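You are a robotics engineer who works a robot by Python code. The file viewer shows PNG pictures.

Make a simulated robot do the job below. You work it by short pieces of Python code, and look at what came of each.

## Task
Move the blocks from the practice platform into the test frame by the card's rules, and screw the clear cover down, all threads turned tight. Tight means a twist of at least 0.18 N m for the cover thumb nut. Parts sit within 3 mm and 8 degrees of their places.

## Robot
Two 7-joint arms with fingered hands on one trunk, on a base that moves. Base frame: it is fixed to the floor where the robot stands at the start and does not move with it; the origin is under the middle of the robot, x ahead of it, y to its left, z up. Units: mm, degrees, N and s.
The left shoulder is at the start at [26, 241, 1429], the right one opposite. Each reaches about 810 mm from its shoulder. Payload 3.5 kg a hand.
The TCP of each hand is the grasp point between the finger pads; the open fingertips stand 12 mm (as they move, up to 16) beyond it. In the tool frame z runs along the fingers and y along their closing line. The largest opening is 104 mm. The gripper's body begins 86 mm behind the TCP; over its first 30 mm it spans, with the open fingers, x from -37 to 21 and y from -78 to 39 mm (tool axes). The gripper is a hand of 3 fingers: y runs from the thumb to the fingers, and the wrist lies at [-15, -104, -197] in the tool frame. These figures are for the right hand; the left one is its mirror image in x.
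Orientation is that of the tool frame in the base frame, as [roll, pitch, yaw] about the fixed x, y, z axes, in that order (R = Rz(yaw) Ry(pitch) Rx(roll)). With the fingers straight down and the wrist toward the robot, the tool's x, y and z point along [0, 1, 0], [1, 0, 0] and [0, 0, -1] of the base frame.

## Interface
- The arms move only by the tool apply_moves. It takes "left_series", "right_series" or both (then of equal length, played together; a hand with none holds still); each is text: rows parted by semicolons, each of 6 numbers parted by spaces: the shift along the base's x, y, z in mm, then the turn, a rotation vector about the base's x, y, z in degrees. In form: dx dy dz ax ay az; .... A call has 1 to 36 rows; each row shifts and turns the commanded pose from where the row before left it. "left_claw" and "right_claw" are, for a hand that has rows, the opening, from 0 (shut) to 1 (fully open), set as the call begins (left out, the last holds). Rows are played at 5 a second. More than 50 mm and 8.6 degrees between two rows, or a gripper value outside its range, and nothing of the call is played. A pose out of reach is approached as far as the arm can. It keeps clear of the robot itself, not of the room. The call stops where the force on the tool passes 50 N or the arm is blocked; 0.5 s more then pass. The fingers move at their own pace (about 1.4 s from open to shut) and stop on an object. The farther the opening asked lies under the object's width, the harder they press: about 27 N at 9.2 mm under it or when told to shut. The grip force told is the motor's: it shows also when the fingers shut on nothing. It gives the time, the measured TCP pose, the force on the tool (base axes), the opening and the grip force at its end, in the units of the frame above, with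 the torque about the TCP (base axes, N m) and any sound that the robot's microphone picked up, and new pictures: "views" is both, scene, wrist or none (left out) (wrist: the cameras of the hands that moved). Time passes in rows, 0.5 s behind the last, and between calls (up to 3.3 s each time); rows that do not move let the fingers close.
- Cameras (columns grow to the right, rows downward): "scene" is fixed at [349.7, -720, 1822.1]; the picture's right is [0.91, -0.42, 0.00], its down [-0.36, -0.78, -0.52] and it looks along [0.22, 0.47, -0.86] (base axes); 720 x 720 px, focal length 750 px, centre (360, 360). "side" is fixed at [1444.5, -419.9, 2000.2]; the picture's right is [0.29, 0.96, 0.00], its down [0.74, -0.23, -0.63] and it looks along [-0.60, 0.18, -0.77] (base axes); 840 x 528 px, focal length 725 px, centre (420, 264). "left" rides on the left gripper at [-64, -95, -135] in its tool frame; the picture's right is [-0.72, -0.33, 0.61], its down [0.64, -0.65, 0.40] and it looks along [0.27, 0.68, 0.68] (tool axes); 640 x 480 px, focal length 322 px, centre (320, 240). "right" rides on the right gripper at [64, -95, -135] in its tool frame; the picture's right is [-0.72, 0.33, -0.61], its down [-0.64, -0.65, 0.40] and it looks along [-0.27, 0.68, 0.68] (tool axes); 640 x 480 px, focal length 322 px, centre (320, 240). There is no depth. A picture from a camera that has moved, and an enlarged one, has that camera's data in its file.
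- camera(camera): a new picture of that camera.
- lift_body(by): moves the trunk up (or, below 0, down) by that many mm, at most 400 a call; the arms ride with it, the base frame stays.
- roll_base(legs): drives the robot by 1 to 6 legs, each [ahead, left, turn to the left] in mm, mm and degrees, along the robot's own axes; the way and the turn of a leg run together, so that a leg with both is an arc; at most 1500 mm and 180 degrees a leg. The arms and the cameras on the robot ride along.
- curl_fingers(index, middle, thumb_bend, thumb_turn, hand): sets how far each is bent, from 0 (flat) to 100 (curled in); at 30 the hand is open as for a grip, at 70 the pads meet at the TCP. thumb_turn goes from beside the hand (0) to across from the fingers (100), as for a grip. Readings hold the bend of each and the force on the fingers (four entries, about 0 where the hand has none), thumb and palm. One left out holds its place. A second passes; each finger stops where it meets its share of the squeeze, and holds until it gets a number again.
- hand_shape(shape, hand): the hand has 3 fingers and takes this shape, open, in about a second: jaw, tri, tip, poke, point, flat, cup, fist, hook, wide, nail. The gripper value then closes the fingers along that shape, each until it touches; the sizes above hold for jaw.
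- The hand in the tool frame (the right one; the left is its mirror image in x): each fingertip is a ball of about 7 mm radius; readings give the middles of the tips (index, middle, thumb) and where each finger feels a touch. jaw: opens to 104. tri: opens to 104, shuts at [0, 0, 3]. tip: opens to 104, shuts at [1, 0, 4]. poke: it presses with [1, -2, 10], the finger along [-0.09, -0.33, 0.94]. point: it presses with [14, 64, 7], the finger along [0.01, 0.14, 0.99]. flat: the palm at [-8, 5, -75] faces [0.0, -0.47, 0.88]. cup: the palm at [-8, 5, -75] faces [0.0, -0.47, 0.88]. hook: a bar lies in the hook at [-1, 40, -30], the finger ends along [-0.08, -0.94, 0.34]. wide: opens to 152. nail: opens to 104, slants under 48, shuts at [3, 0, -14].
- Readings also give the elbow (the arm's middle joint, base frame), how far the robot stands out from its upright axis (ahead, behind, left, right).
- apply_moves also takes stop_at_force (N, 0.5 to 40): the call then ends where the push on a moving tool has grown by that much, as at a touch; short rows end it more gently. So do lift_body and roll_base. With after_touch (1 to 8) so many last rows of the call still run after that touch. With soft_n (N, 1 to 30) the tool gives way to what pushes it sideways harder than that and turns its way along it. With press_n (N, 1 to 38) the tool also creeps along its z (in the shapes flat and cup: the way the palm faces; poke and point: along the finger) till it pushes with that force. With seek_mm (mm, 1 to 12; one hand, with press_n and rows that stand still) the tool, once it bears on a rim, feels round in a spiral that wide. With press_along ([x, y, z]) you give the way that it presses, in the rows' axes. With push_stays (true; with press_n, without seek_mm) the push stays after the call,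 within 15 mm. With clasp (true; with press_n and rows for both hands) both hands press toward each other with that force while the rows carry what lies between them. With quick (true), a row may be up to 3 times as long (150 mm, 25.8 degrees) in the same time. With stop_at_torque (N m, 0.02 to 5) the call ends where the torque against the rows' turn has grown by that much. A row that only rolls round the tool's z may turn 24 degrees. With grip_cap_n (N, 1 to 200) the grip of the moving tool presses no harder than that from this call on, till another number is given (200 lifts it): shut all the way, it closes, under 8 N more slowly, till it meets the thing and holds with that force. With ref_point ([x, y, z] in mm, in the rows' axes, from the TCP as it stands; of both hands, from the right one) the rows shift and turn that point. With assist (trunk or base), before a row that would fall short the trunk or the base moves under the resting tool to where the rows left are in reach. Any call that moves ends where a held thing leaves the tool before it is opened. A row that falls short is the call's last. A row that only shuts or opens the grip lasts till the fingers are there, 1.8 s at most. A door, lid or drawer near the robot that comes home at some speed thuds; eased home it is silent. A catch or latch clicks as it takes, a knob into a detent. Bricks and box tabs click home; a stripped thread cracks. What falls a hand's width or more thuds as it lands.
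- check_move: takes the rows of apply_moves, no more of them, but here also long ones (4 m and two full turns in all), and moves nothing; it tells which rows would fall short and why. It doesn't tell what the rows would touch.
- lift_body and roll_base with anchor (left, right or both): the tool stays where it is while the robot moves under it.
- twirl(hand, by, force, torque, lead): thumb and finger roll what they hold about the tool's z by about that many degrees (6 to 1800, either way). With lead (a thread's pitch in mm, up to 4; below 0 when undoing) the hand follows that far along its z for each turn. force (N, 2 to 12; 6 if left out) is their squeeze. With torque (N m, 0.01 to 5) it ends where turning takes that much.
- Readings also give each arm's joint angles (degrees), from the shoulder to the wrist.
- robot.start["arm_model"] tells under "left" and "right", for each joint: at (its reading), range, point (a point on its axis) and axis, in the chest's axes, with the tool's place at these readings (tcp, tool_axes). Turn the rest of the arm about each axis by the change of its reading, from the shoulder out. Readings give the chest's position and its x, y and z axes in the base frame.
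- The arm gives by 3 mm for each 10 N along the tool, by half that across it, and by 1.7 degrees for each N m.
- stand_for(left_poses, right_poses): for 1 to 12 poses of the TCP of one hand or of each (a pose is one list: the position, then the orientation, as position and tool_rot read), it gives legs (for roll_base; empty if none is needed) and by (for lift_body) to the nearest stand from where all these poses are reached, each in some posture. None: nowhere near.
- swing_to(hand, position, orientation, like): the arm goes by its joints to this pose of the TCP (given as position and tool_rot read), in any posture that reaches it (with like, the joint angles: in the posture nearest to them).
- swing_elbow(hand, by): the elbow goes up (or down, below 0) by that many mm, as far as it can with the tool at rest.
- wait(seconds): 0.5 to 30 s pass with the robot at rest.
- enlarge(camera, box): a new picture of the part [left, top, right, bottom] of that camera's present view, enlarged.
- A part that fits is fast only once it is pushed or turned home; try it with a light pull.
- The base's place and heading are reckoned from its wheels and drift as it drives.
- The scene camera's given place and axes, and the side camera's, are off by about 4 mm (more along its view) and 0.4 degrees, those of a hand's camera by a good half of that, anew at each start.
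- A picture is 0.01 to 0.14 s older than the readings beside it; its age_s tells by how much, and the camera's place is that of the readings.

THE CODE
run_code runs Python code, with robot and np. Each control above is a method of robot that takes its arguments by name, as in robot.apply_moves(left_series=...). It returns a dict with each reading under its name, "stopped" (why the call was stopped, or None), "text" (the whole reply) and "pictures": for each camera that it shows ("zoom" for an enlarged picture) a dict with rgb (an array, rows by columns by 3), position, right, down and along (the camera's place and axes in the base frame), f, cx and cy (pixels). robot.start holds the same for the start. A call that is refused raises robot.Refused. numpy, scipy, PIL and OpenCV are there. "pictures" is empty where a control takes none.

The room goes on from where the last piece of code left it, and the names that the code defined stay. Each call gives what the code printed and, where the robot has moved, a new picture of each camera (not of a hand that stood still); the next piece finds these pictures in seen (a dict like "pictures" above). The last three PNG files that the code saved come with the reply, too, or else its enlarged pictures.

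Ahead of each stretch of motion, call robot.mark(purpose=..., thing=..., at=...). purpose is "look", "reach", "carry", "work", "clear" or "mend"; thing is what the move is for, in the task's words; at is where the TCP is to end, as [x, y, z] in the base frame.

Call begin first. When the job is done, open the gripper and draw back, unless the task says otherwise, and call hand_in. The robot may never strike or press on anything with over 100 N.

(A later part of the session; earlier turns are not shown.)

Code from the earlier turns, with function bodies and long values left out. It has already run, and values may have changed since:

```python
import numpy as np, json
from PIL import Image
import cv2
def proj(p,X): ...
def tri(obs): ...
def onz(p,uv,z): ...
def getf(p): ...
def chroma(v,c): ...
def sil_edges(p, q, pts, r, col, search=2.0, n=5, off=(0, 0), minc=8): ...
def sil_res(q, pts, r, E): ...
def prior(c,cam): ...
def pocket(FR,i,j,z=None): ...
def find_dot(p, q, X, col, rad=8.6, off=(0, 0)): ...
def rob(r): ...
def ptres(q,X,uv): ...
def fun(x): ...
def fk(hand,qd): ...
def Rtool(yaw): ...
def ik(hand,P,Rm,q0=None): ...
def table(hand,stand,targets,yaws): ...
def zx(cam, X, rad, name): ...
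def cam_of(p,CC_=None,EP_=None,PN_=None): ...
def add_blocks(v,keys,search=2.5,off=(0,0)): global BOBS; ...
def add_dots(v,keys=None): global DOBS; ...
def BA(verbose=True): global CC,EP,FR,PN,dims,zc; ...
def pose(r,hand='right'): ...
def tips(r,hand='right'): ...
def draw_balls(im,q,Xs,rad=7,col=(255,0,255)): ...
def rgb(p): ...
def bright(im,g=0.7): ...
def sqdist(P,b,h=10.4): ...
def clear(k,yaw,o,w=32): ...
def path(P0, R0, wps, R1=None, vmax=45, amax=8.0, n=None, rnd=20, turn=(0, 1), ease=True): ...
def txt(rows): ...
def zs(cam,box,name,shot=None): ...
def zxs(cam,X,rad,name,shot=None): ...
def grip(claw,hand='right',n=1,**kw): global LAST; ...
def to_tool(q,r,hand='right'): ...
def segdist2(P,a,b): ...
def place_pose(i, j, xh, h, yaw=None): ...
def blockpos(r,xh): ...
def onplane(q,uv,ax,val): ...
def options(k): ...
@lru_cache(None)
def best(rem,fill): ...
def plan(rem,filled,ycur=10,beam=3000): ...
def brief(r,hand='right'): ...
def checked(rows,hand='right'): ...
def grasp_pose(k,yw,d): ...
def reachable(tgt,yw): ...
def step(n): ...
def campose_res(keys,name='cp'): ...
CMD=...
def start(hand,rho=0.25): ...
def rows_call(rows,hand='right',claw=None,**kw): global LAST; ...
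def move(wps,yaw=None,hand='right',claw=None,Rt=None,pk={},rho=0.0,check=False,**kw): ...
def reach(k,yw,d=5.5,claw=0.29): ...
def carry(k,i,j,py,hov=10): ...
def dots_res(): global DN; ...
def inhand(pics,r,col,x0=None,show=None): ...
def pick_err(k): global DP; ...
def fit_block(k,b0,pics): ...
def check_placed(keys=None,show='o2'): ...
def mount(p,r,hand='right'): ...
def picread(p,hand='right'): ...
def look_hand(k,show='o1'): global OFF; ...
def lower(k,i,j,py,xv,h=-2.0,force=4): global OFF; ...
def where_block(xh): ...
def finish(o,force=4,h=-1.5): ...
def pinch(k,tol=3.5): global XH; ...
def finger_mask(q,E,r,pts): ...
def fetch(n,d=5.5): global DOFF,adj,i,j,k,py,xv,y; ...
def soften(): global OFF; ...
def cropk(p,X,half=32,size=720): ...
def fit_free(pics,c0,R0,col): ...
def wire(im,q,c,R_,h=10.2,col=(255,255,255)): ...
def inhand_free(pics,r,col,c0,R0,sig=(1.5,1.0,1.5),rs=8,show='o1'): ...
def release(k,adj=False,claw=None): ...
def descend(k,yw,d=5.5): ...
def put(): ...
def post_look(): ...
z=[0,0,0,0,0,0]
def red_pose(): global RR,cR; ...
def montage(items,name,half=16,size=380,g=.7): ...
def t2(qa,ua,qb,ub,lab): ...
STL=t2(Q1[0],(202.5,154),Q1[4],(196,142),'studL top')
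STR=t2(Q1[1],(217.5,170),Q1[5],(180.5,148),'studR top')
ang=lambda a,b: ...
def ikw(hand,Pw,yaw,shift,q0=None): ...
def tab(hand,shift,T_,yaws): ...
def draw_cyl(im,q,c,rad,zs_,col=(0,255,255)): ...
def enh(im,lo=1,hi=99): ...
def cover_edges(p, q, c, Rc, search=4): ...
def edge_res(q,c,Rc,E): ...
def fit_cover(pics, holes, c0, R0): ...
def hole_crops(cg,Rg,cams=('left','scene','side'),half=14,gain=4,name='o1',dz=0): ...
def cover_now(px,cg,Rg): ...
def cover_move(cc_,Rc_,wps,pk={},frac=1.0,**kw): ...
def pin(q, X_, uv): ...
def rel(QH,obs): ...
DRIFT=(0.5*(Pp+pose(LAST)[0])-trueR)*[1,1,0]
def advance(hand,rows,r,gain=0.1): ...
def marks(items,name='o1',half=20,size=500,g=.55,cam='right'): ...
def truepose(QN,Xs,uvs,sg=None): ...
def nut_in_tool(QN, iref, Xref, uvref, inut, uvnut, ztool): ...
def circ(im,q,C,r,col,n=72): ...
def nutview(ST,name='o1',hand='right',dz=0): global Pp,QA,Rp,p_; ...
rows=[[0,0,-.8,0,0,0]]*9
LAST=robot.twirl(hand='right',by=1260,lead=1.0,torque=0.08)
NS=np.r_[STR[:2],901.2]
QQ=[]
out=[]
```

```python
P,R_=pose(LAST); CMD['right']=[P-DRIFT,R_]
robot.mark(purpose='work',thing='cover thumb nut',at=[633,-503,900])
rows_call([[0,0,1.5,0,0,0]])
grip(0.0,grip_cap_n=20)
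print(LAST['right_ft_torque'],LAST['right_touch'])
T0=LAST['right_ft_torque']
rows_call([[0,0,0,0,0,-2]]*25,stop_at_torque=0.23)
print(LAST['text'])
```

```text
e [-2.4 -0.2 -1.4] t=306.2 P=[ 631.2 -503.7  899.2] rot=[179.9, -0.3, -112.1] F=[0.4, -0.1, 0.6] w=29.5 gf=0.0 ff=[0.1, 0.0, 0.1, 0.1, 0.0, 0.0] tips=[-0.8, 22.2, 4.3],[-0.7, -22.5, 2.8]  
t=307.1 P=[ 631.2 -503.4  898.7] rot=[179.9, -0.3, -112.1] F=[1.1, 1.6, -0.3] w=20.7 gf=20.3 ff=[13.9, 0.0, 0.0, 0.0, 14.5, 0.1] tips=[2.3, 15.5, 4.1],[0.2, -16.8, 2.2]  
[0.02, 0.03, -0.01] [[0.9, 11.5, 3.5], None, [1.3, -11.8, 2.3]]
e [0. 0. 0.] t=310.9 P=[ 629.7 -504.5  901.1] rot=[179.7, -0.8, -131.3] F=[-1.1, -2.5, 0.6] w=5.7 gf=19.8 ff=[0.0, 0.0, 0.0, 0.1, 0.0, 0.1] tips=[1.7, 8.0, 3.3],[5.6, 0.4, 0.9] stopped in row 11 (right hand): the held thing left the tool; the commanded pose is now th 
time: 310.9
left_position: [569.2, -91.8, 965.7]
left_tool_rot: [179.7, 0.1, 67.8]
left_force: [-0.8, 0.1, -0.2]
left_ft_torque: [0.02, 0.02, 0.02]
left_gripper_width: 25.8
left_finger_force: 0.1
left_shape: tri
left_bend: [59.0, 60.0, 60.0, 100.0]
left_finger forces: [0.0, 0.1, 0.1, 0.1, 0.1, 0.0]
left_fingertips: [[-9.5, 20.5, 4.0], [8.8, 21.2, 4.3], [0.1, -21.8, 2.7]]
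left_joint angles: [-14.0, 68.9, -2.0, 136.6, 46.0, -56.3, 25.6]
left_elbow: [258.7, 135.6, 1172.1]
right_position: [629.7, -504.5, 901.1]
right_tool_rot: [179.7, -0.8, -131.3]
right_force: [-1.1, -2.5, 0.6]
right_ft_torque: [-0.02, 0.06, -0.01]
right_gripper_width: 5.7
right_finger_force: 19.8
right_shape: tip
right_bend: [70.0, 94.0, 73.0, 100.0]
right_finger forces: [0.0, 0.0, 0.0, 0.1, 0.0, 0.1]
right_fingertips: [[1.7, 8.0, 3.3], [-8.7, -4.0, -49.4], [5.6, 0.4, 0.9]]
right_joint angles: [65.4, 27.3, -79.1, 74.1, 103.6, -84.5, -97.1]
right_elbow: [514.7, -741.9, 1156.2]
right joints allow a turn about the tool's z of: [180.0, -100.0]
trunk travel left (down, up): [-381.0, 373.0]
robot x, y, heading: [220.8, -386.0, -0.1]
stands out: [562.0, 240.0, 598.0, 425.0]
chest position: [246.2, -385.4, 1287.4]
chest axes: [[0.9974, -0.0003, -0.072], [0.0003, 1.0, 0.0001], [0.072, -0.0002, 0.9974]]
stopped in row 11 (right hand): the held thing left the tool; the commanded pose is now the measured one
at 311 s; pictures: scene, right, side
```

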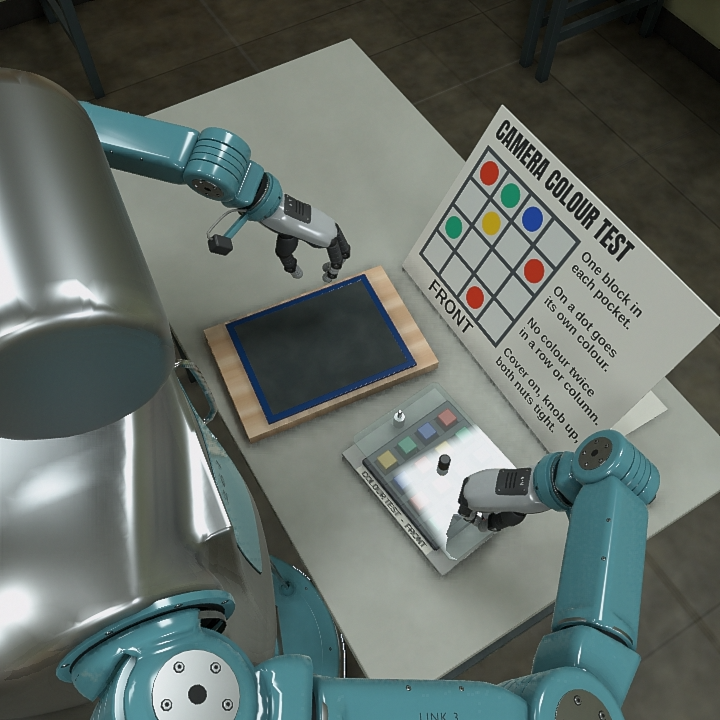

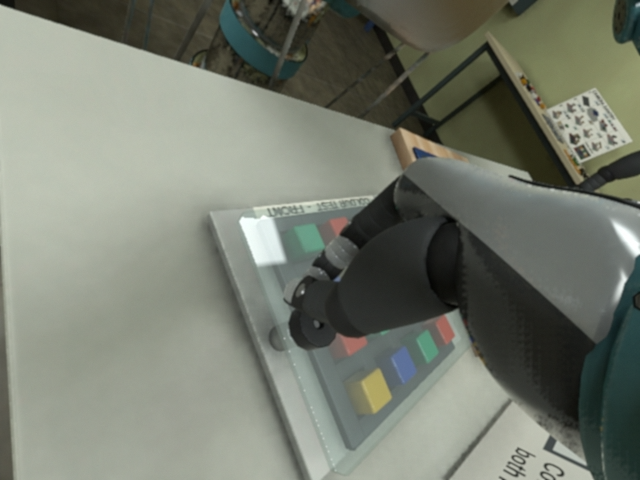

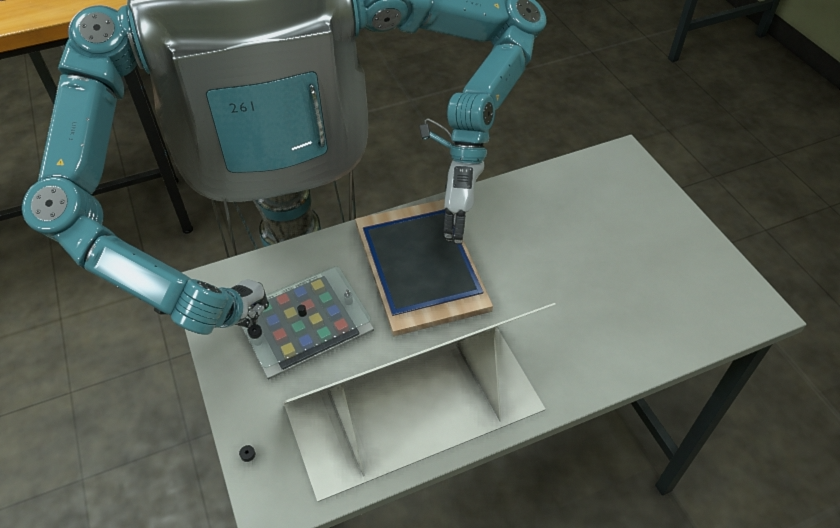

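```python
QL=[];out=[]
for X_ in (STL,NS+np.array([15,3,0])):
    row=[]
    for cam in('scene','side'):
        p=zxs(cam,X_,24,'nn'); q=cropk(p,X_,25,700); QL.append(q); im=bright(q['rgb'],.65).copy(); im[::50,:6]=255; im[:6,::50]=255; row.append(im)
    out.append(np.hstack(row))
Image.fromarray(out[0]).save('o1.png'); Image.fromarray(out[1]).save('o2.png')
X_=NS+np.array([15,3,0])+DRIFT
p_=zxs('right',X_,30,'mk'); QA=cropk(p_,X_,35,1000); im=bright(QA['rgb'],.55).copy(); im[::50,:6]=255; im[:6,::50]=255; Image.fromarray(im).save('o3.png')
```

```text
at 311 s; pictures: o1.png, o2.png, o3.png
```

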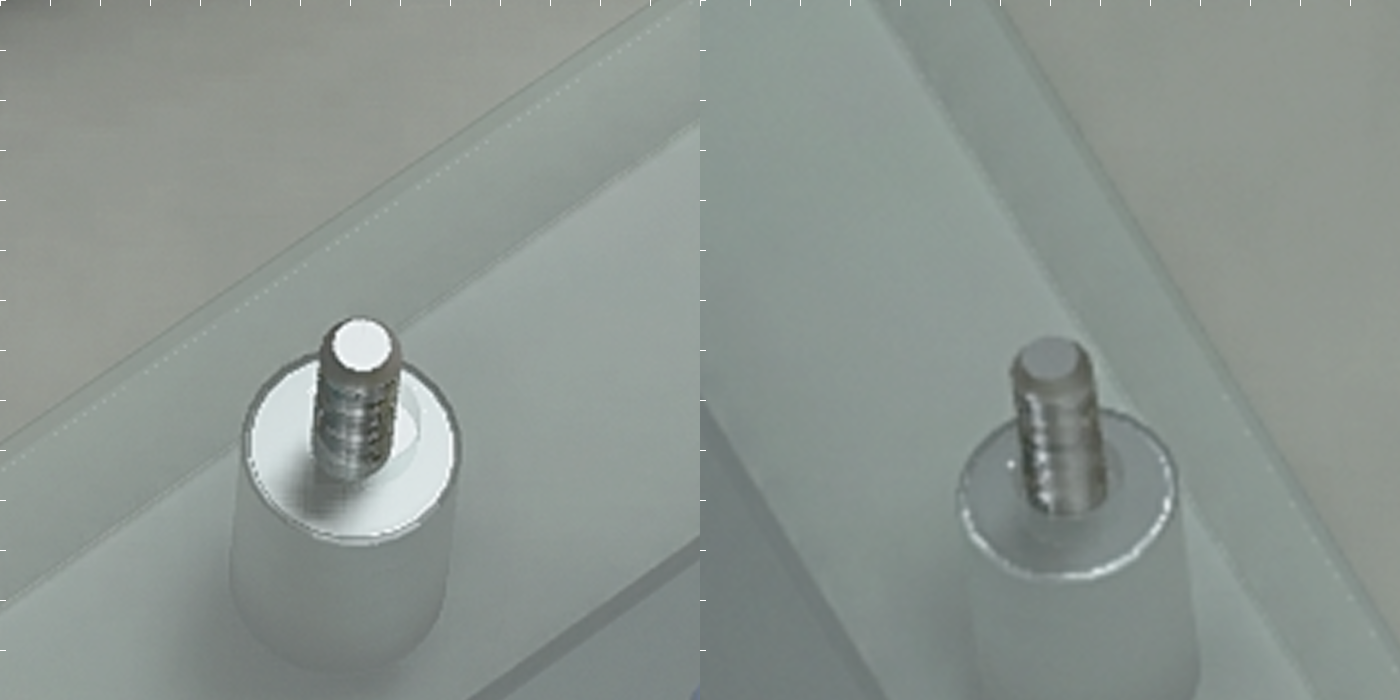

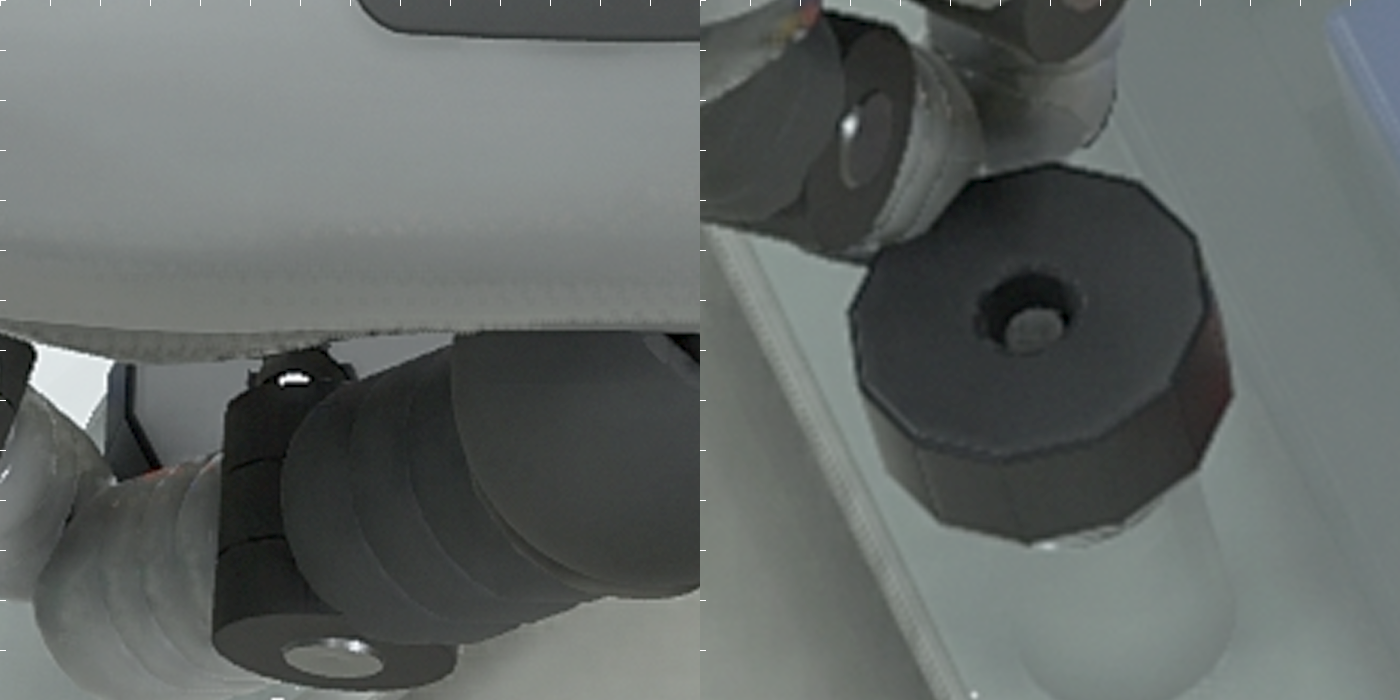

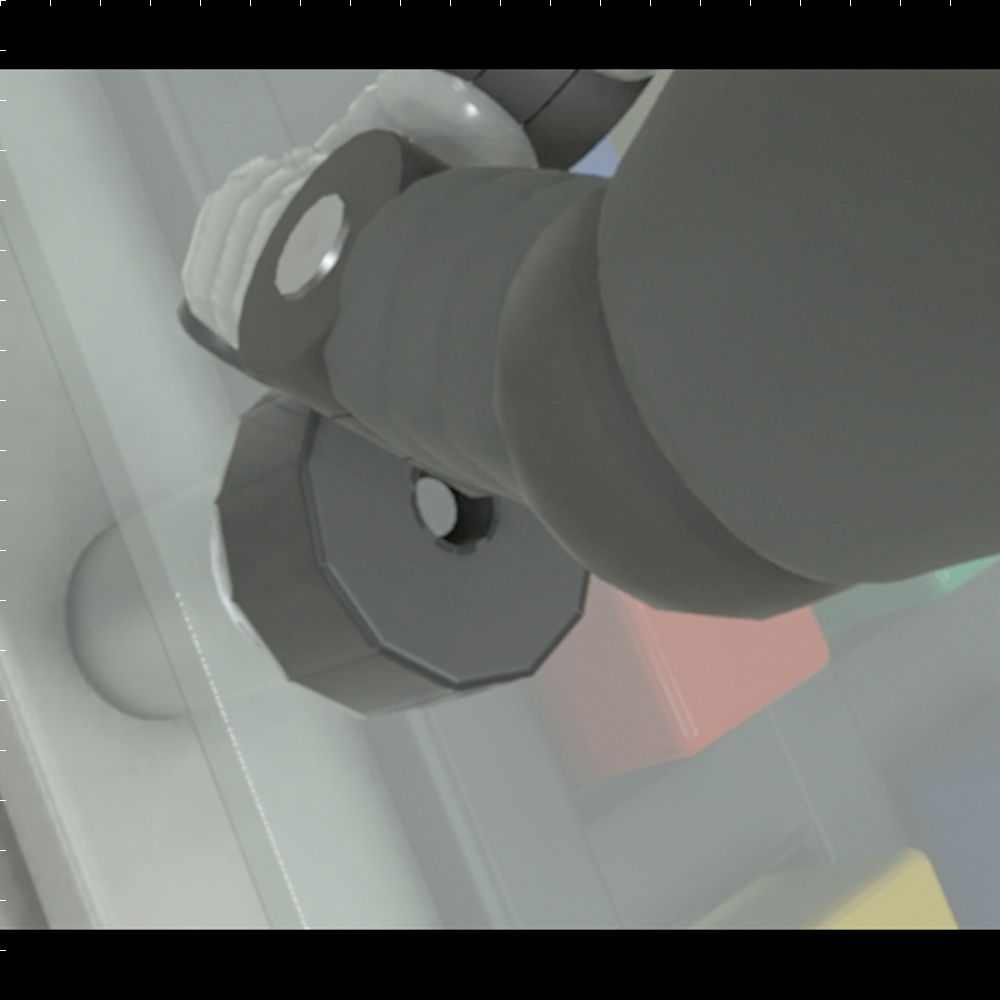

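```python
STL0,STR0=STL.copy(),STR.copy()
STL,res=tri([(QL[0],(361,345)),(QL[1],(350,359))]); print(STL,res)
a=onz(QL[3],(330,312),901.1); b=onz(QL[3],(333,330),897.59); print(a,b,np.linalg.norm((a-STL)[:2]),np.linalg.norm((STR0-STL0)[:2]))
STR=np.r_[(a[:2]+b[:2])/2,897.59]; STL[2]=897.43
print('frame yaw',np.degrees(np.arctan2(*(STR-STL)[[0,1]]*[1,-1])),'centre shift',(STR+STL-STR0-STL0)/2)
V=[(355,163),(438,181),(495,233),(508,304),(474,381),(396,438),(297,459),(210,441),(159,384),(152,312)]
an=[np.degrees(np.arctan2(*(onz(QL[3],v,901.0)-a)[[1,0]])) for v in V]; print(np.round(an,1), np.round(np.mod(an,30),1))
print('hand cam',onz(QA,(456,508),901.1)-DRIFT, pose(picread(p_))[0]-DRIFT, pose(LAST)[0]-DRIFT)
```

```text
[ 599.19 -315.41  897.59] [0.08, 0.08]
[ 641.24 -499.17  901.1 ] [ 640.3  -499.44  897.59] 188.50958675401264 188.68310733607626
frame yaw 12.739977944089086 centre shift [ 5.82  0.93 -0.  ]
[ 163.5  134.9  105.5   76.5   45.3   13.3  -19.4  -49.3  -78.6 -107.3] [13.5 14.9 15.5 16.5 15.3 13.3 10.6 10.7 11.4 12.7]
hand cam [ 645.04 -502.28  901.1 ] [ 629.13 -504.67  900.48] [ 628.54 -503.15  901.1 ]
at 311 s; pictures: none, as the robot has not moved
```

```python
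P,R_=pose(LAST); CMD['right']=[P-DRIFT,R_]
Pp,Rp=pose(picread(p_)); rel=onz(QA,(456,508),Pp[2]+0.6)-Pp; print(rel, Rp.T@rel)
T=CMD['right'][0]+np.r_[rel[:2],0]; yawT=118.4
robot.mark(purpose='mend',thing='cover thumb nut',at=[float(v) for v in (T+DRIFT).round(0)])
C0=CMD['right'][0].copy()
move([C0+[-1,0,19]],pk=dict(vmax=10))
LAST=robot.hand_shape(shape='tri',hand='right')
move([T+[0,0,19],T],yaw=yawT,claw=.36,pk=dict(n=8,rnd=8,turn=(0,.6)),check=True)
print(LAST['right_fingertips'])
def gripview(X_,hand='right',name='o1'):
    global QA,QS,p_,Pp,Rp
    p_=zxs(hand,X_+DRIFT,32,'mk'); QA=cropk(p_,X_+DRIFT,35,700); Pp,Rp=pose(picread(p_,hand),hand)
    ims=[bright(QA['rgb'],.55).copy()]; QS=[]
    for cam in('scene','side'):
        p=zxs(cam,X_,34,'nn'); q=cropk(p,X_,35,700); QS.append(q); ims.append(bright(q['rgb'],.6).copy())
    for im in ims: im[::50,:6]=255; im[:6,::50]=255
    Image.fromarray(np.hstack(ims)).save(name+'.png'); print('pic pose',Pp-DRIFT)
NS=np.r_[STR[:2],901.1]; gripview(NS)
```

```text
[15.9   2.41  0.6 ] [-12.29 -10.36  -0.85]
rows 2 e [ 2.   1.4 -0.3] t=311.8 P=[ 630.7 -503.1  919.8] rot=[179.7, -0.7, -131.2] F=[1.1, 0.3, 1.0] w=0.0 gf=20.3 ff=[0.1, 0.0, 0.0, 0.0, 0.0, 0.0] tips=[0.7, 5.6, 4.4],[1.1, -2.7, 2.8]  
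    miss [ 3.16  0.05 -0.3 ]
rows 8 e [ 0.8   1.49 -0.6 ] t=315.0 P=[ 646.4 -500.6  900.5] rot=[179.7, 0.0, -151.1] F=[-0.7, -0.2, -0.6] w=38.7 gf=0.0 ff=[0.0, 0.1, 0.0, 0.0, 0.0, 0.0] tips=[9.0, 25.6, 4.5],[0.4, -27.3, 2.5]  
    miss [ 1.96  0.14 -0.6 ]
[[9.0, 25.6, 4.5], [-8.7, 26.1, 3.4], [0.4, -27.3, 2.5]]
pic pose [ 645.26 -500.49  900.95]
at 315 s; pictures: scene, right, side
```

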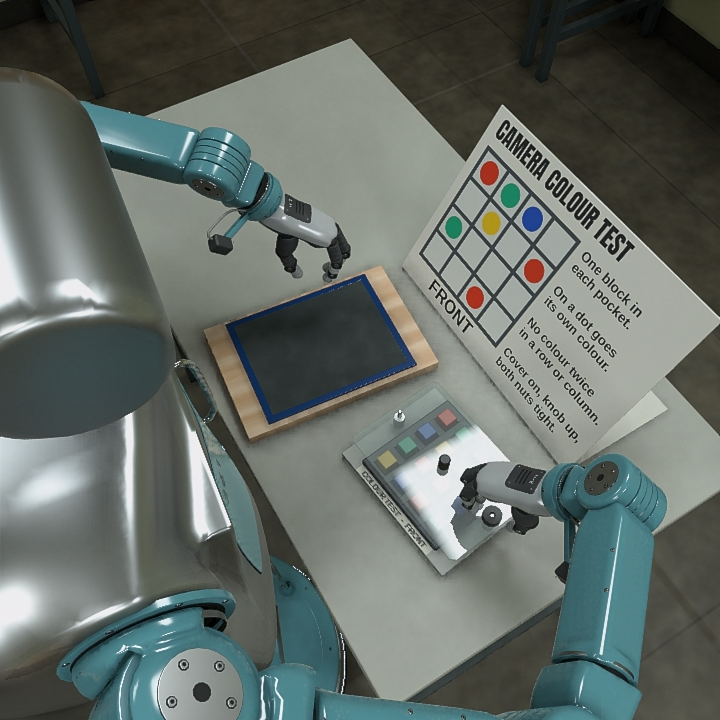

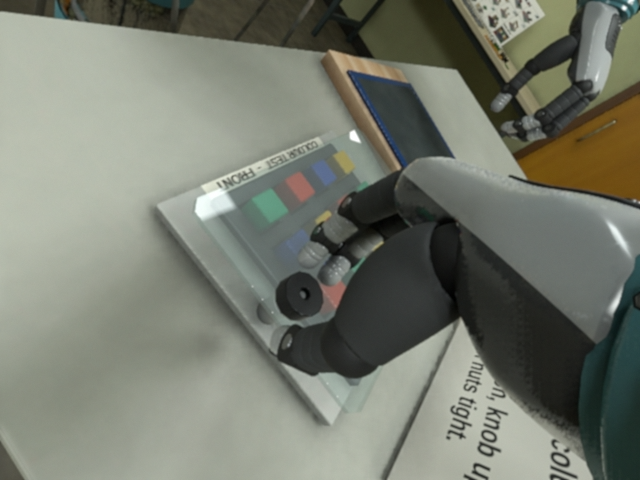

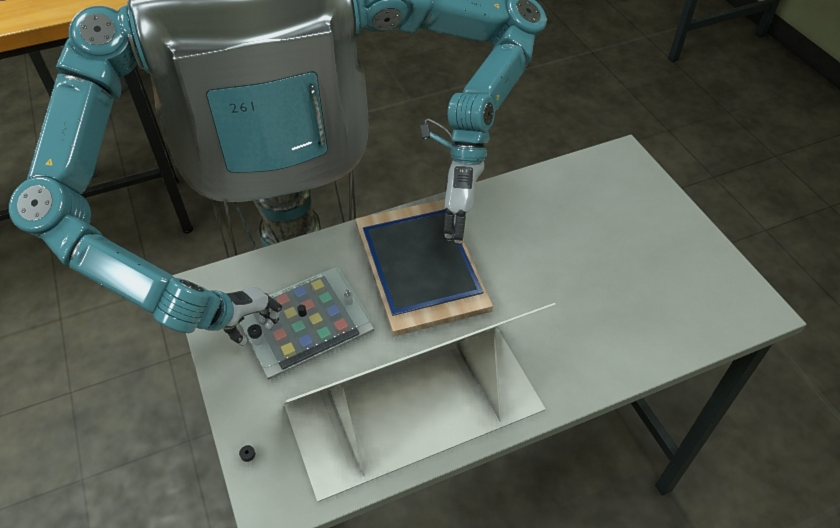

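```python
ims=[]
Pw=Pp-DRIFT
TP=np.array(LAST['right_fingertips'])
for q,PP in((QA,Pp),(QS[0],Pw),(QS[1],Pw)):
    im=bright(q['rgb'],.55).copy()
    for t in TP:
        X_=PP+Rp@t; u=proj(q,X_); r=7*q['f']/((X_-q['position'])@q['along']); cv2.circle(im,(int(u[0]),int(u[1])),int(r),(255,0,0),1)
    im[::50,:6]=255; im[:6,::50]=255; ims.append(im)
Image.fromarray(np.hstack(ims)).save('o2.png')
```

```text
at 315 s; pictures: none, as the robot has not moved
```

View o2.png

```text
The path o2.png is not an absolute path, it should start with `/`. Maybe you meant /o2.png?
```

```python
import os; print(os.getcwd()); Image.fromarray(np.hstack(ims)).resize((1800,600),Image.LANCZOS).save('g1.png')
```

```text
/workdir/runs/start0
at 315 s; pictures: g1.png
```

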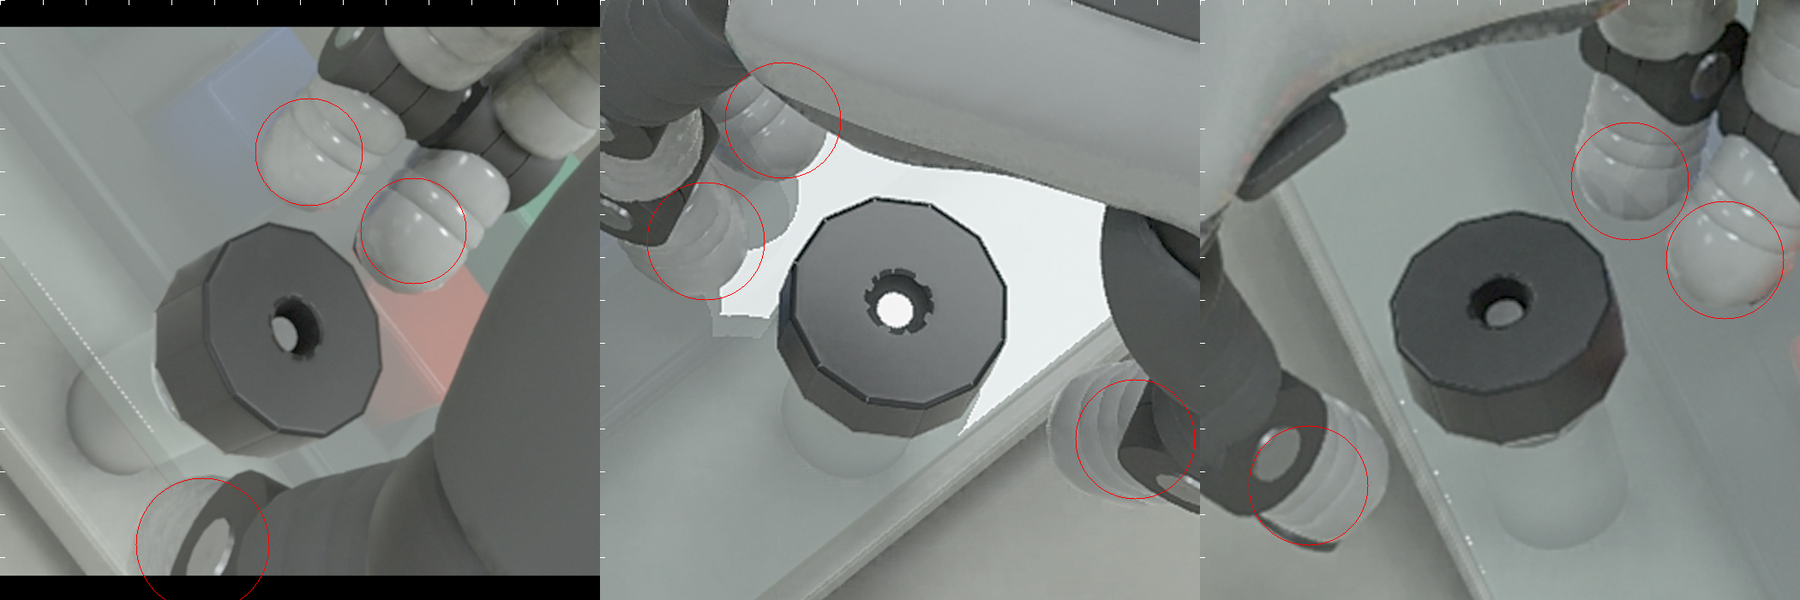

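```python
rel=onz(QA,(296*7/6,327*7/6),Pp[2]+0.2)-Pp; print('hand cam rel',rel)
robot.mark(purpose='work',thing='cover thumb nut',at=[644,-500,900])
rows_call([[-2.0,.5,0,0,0,0],z,z,z],claw=0.0,grip_cap_n=24)
print(LAST['right_ft_torque'],LAST['right_touch'],LAST['right_fingertips'])
gripview(NS,name='g2')
```

```text
hand cam rel [-2.02 -1.31  0.2 ]
e [-0.58 -0.46  0.56] t=316.3 P=[ 643.1 -501.9  901.6] rot=[179.7, 0.0, -151.1] F=[-0.4, 0.5, -0.3] w=20.6 gf=15.5 ff=[3.4, 4.1, 0.0, 0.0, 6.5, 0.0] tips=[7.5, 18.0, 3.4],[-0.6, -16.6, 2.1]  
[0.05, -0.01, 0.04] [[6.9, 11.9, 3.8], [-5.3, 10.4, 4.0], [1.1, -12.5, 3.3]] [[7.5, 18.0, 3.4], [-8.2, 15.8, 4.1], [-0.6, -16.6, 2.1]]
pic pose [ 641.56 -499.3   900.35]
at 316 s; pictures: scene, right, side
```

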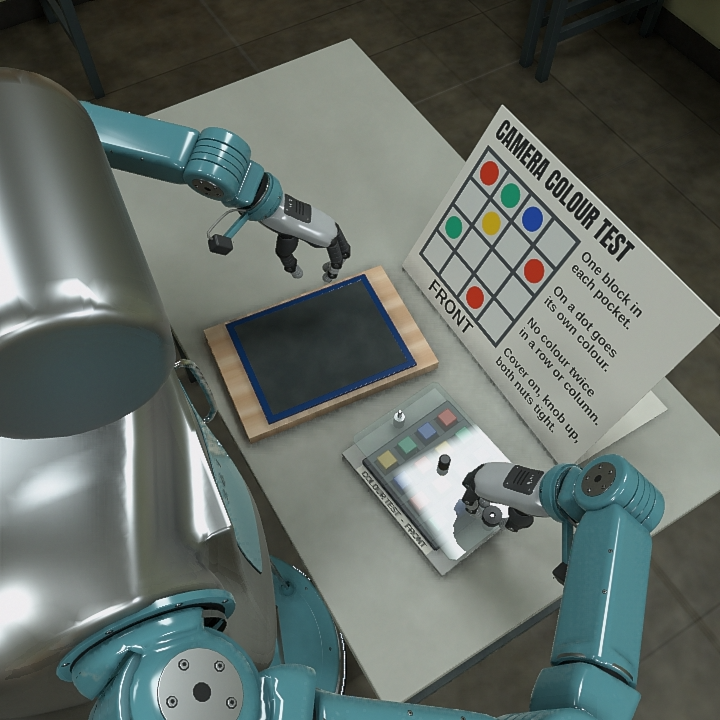

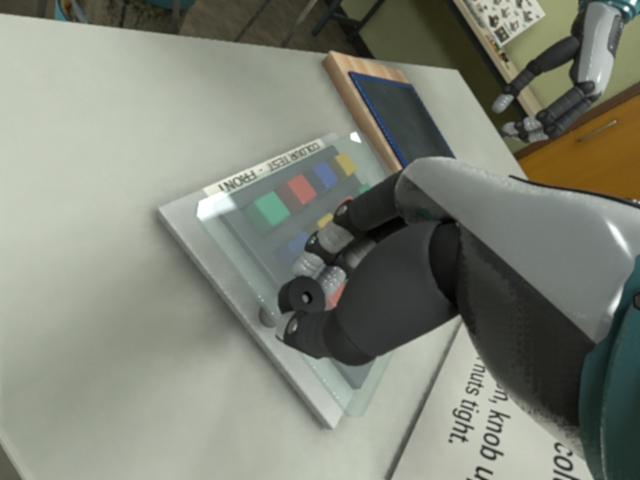

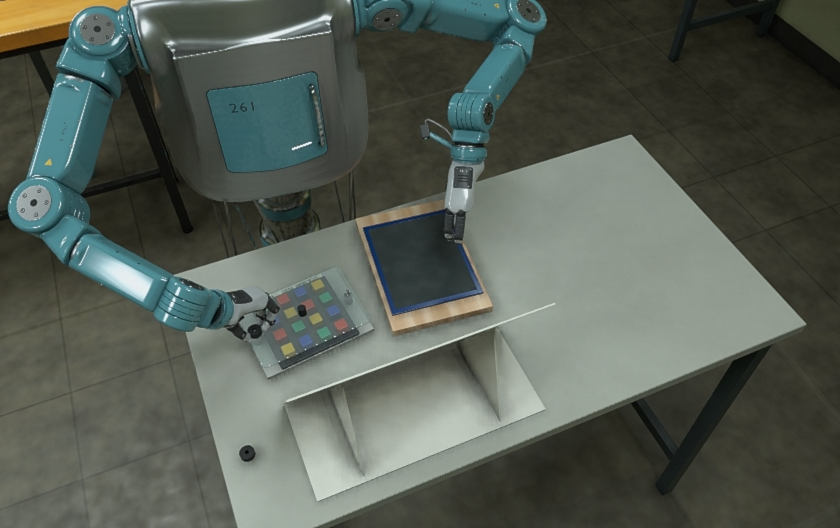

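```python
def gripview(X_,hand='right',name='g2',other=None):
    global QA,QS,p_,Pp,Rp
    p_=zxs(hand,X_+DRIFT,28,'mk'); QA=cropk(p_,X_+DRIFT,30,600); Pp,Rp=pose(picread(p_,hand),hand)
    ims=[bright(QA['rgb'],.55).copy()]; QS=[]
    for cam,Y in(('scene',X_),('side',X_ if other is None else other)):
        p=zxs(cam,Y,30,'nn'); q=cropk(p,Y,30,600); QS.append(q); ims.append(bright(q['rgb'],.6).copy())
    for im in ims: im[::50,:6]=255; im[:6,::50]=255; im[298:302,298:302]=(255,0,0)
    Image.fromarray(np.hstack(ims)).save(name+'.png'); print('pic pose',Pp-DRIFT)
def tq(hand='right'): print('   torque',LAST[hand+'_ft_torque'],'touch',LAST.get(hand+'_touch'),'tips',LAST[hand+'_fingertips'])
gripview(NS,name='g1',other=STL)
rows_call([z]+[[0,0,0,0,0,-2]]*5,stop_at_torque=0.23); tq()
gripview(NS,name='g2',other=STL)
```

```text
pic pose [ 641.56 -499.3   900.35]
e [-0.62 -0.41  0.4 ] t=317.8 P=[ 643.  -501.9  901.5] rot=[179.8, -0.2, -161.3] F=[-0.2, 0.1, 0.2] w=15.7 gf=24.5 ff=[9.5, 11.0, 0.0, 0.0, 20.3, 0.0] tips=[8.8, 15.3, 3.7],[-1.9, -15.6, 1.9]  
   torque [0.06, 0.0, 0.09] touch [[8.3, 11.3, 3.8], [-6.0, 11.1, 4.2], [-0.8, -11.4, 1.7]] tips [[8.8, 15.3, 3.7], [-8.2, 15.8, 4.1], [-1.9, -15.6, 1.9]]
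pic pose [ 642.88 -498.54  900.52]
at 318 s; pictures: scene, right, side, g1.png, g2.png
```

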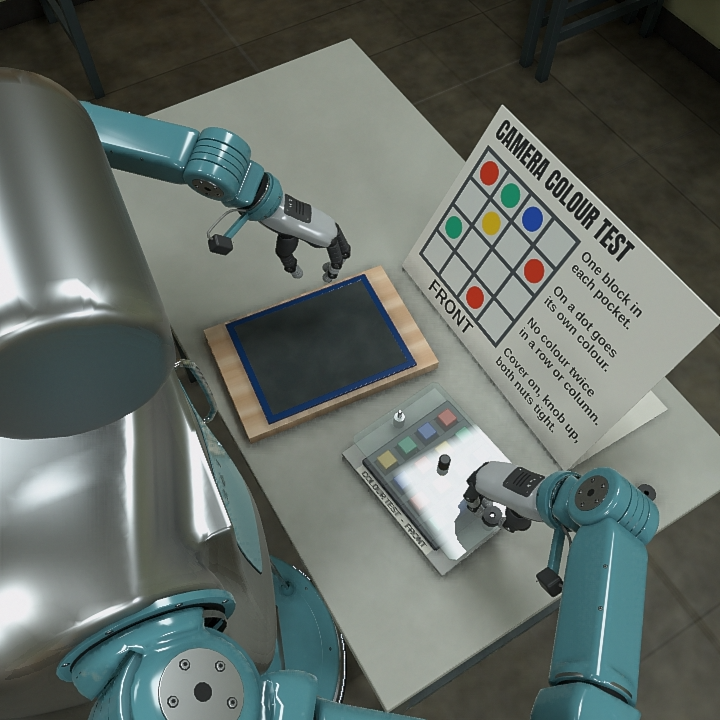

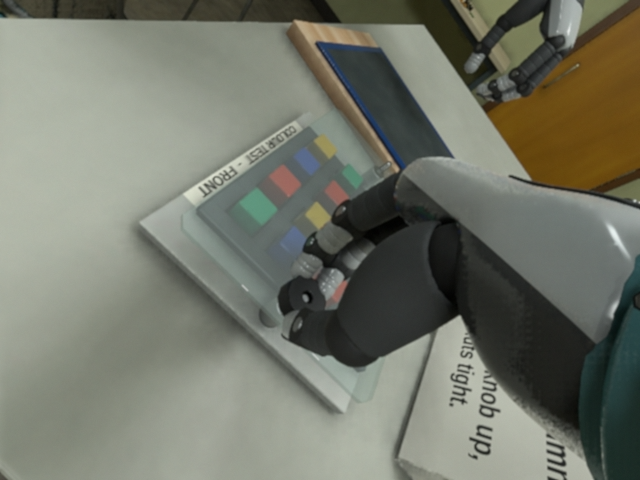

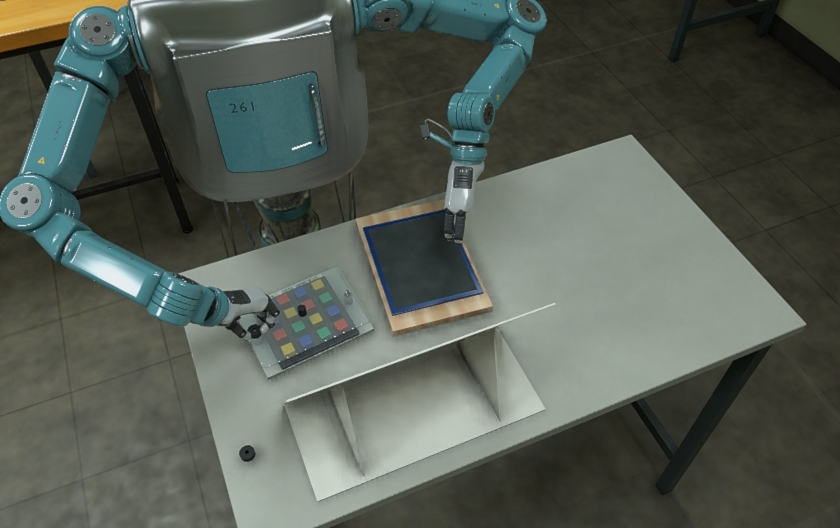

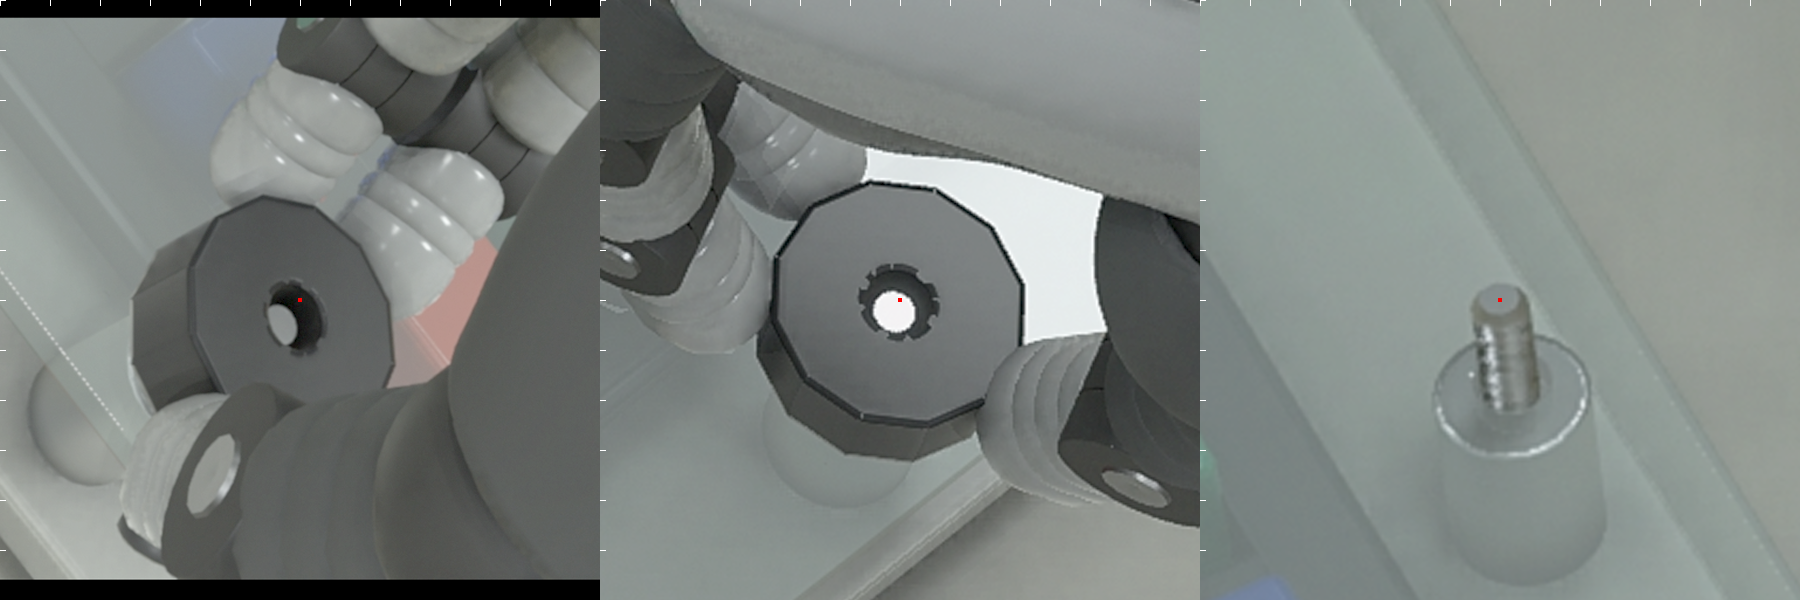

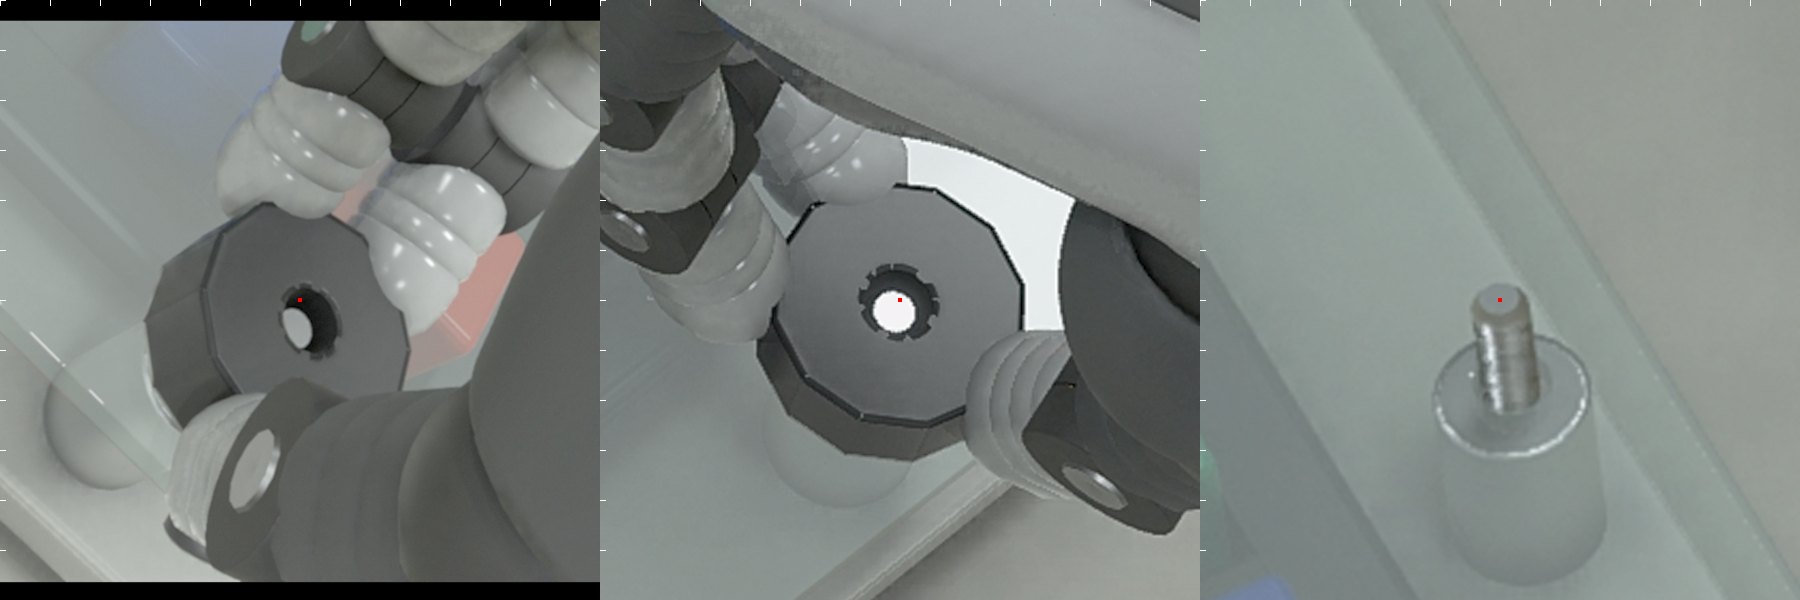

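```python
rows_call([[0,0,0,0,0,-2]]*7,stop_at_torque=0.15); tq()
gripview(NS,name='g2',other=STL)
```

```text
e [-0.96 -0.67  0.  ] t=319.6 P=[ 642.6 -502.2  901.3] rot=[179.5, 0.1, -169.6] F=[1.2, 0.5, -0.3] w=15.7 gf=23.2 ff=[11.4, 10.3, 0.0, 0.0, 24.4, 0.1] tips=[8.5, 13.8, 3.2],[-3.2, -16.0, 2.2] stopped in row 6 (right hand): the torque grew by the amount asked; the commanded pose is  
   torque [0.0, 0.02, 0.22] touch [[7.7, 10.1, 2.7], [-7.2, 11.9, 3.4], [-1.1, -11.8, 2.1]] tips [[8.5, 13.8, 3.2], [-9.7, 15.0, 3.8], [-3.2, -16.0, 2.2]]
pic pose [ 643.19 -499.43  901.08]
at 320 s; pictures: scene, right, side, g2.png
```

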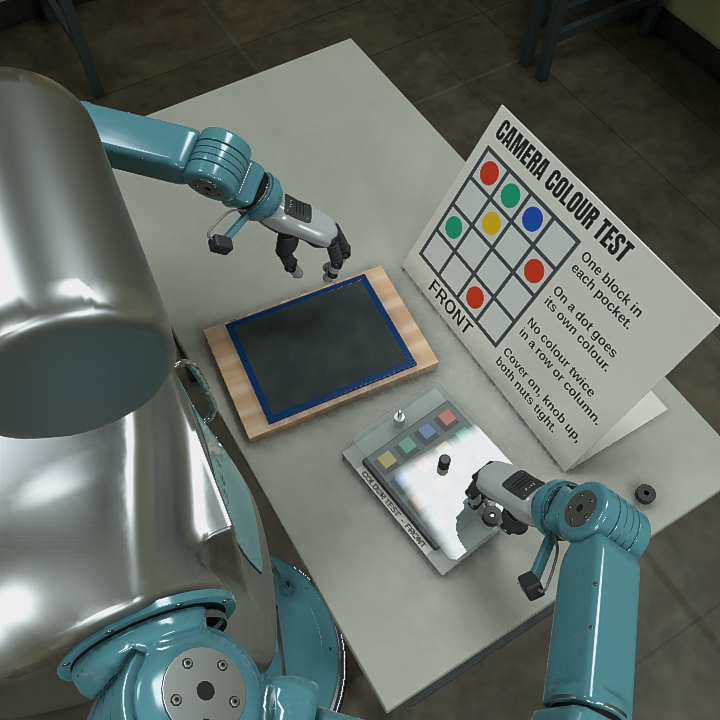

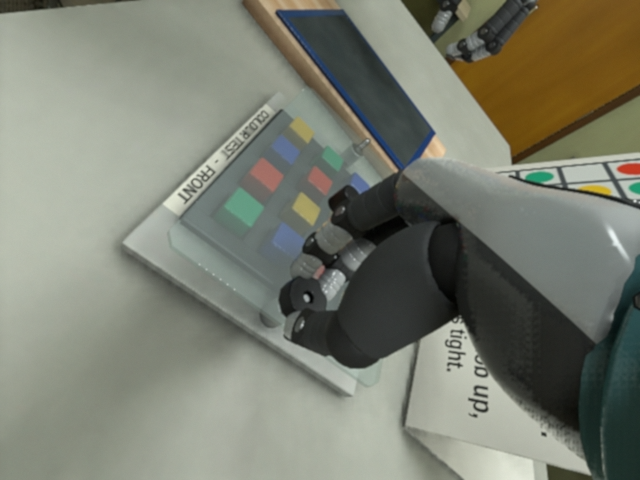

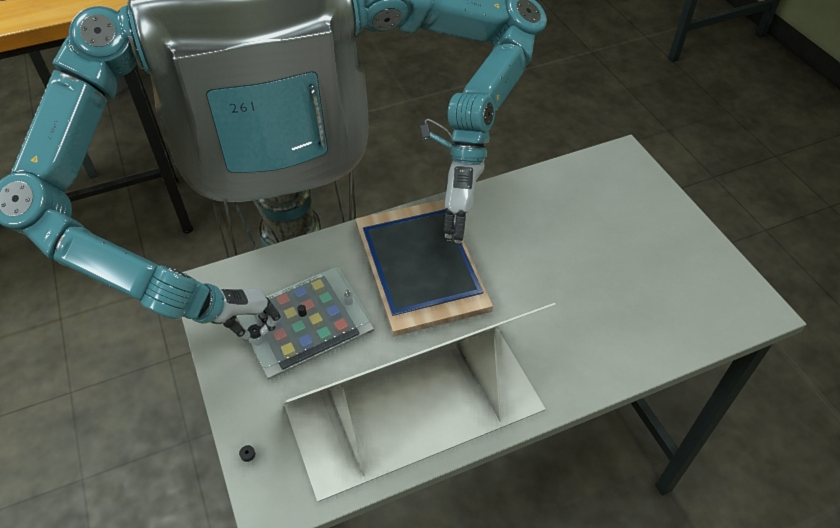

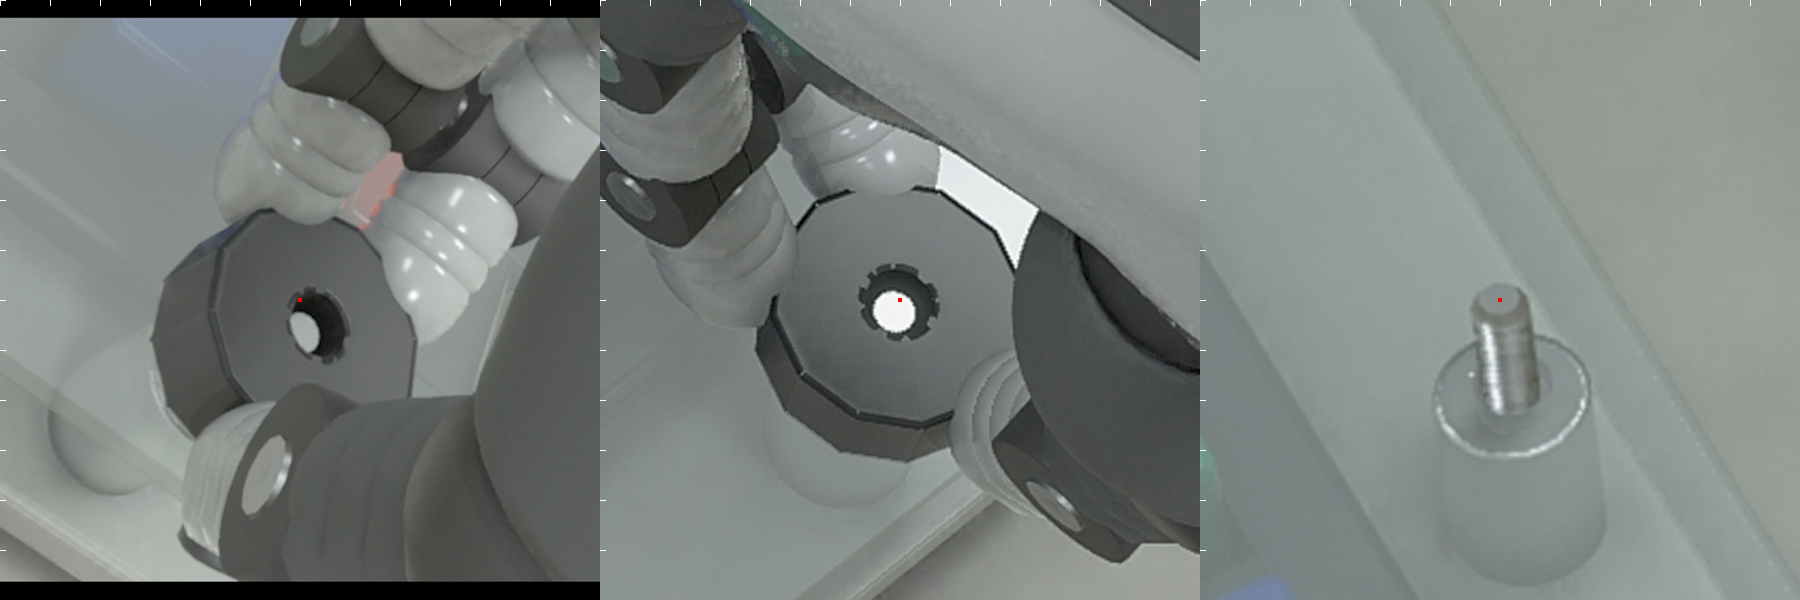

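```python
rows_call([[0,0,0,0,0,-1.5]]*6,stop_at_torque=0.07); tq()
r=robot.camera(camera='side'); print([k for k in r.keys()][:12])
gripview(NS,name='g2',other=STL)
```

```text
e [ 0.04 -0.7   0.  ] t=321.8 P=[ 643.5 -502.3  901.3] rot=[179.3, 0.1, -177.9] F=[2.3, 0.5, -0.7] w=15.6 gf=24.1 ff=[13.1, 8.9, 0.0, 0.0, 25.4, 0.1] tips=[9.0, 15.2, 4.3],[-1.1, -16.1, 2.3] stopped in row 6 (right hand): the torque grew by the amount asked; the commanded pose is  
   torque [0.02, 0.04, 0.32] touch [[7.6, 11.2, 4.1], [-7.5, 9.7, 3.5], [0.8, -12.3, 1.2]] tips [[9.0, 15.2, 4.3], [-9.8, 14.3, 3.8], [-1.1, -16.1, 2.3]]
['stopped', 'text', 'taken', 'pictures']
pic pose [ 642.28 -501.03  900.52]
at 322 s; pictures: scene, right, side, g2.png
```

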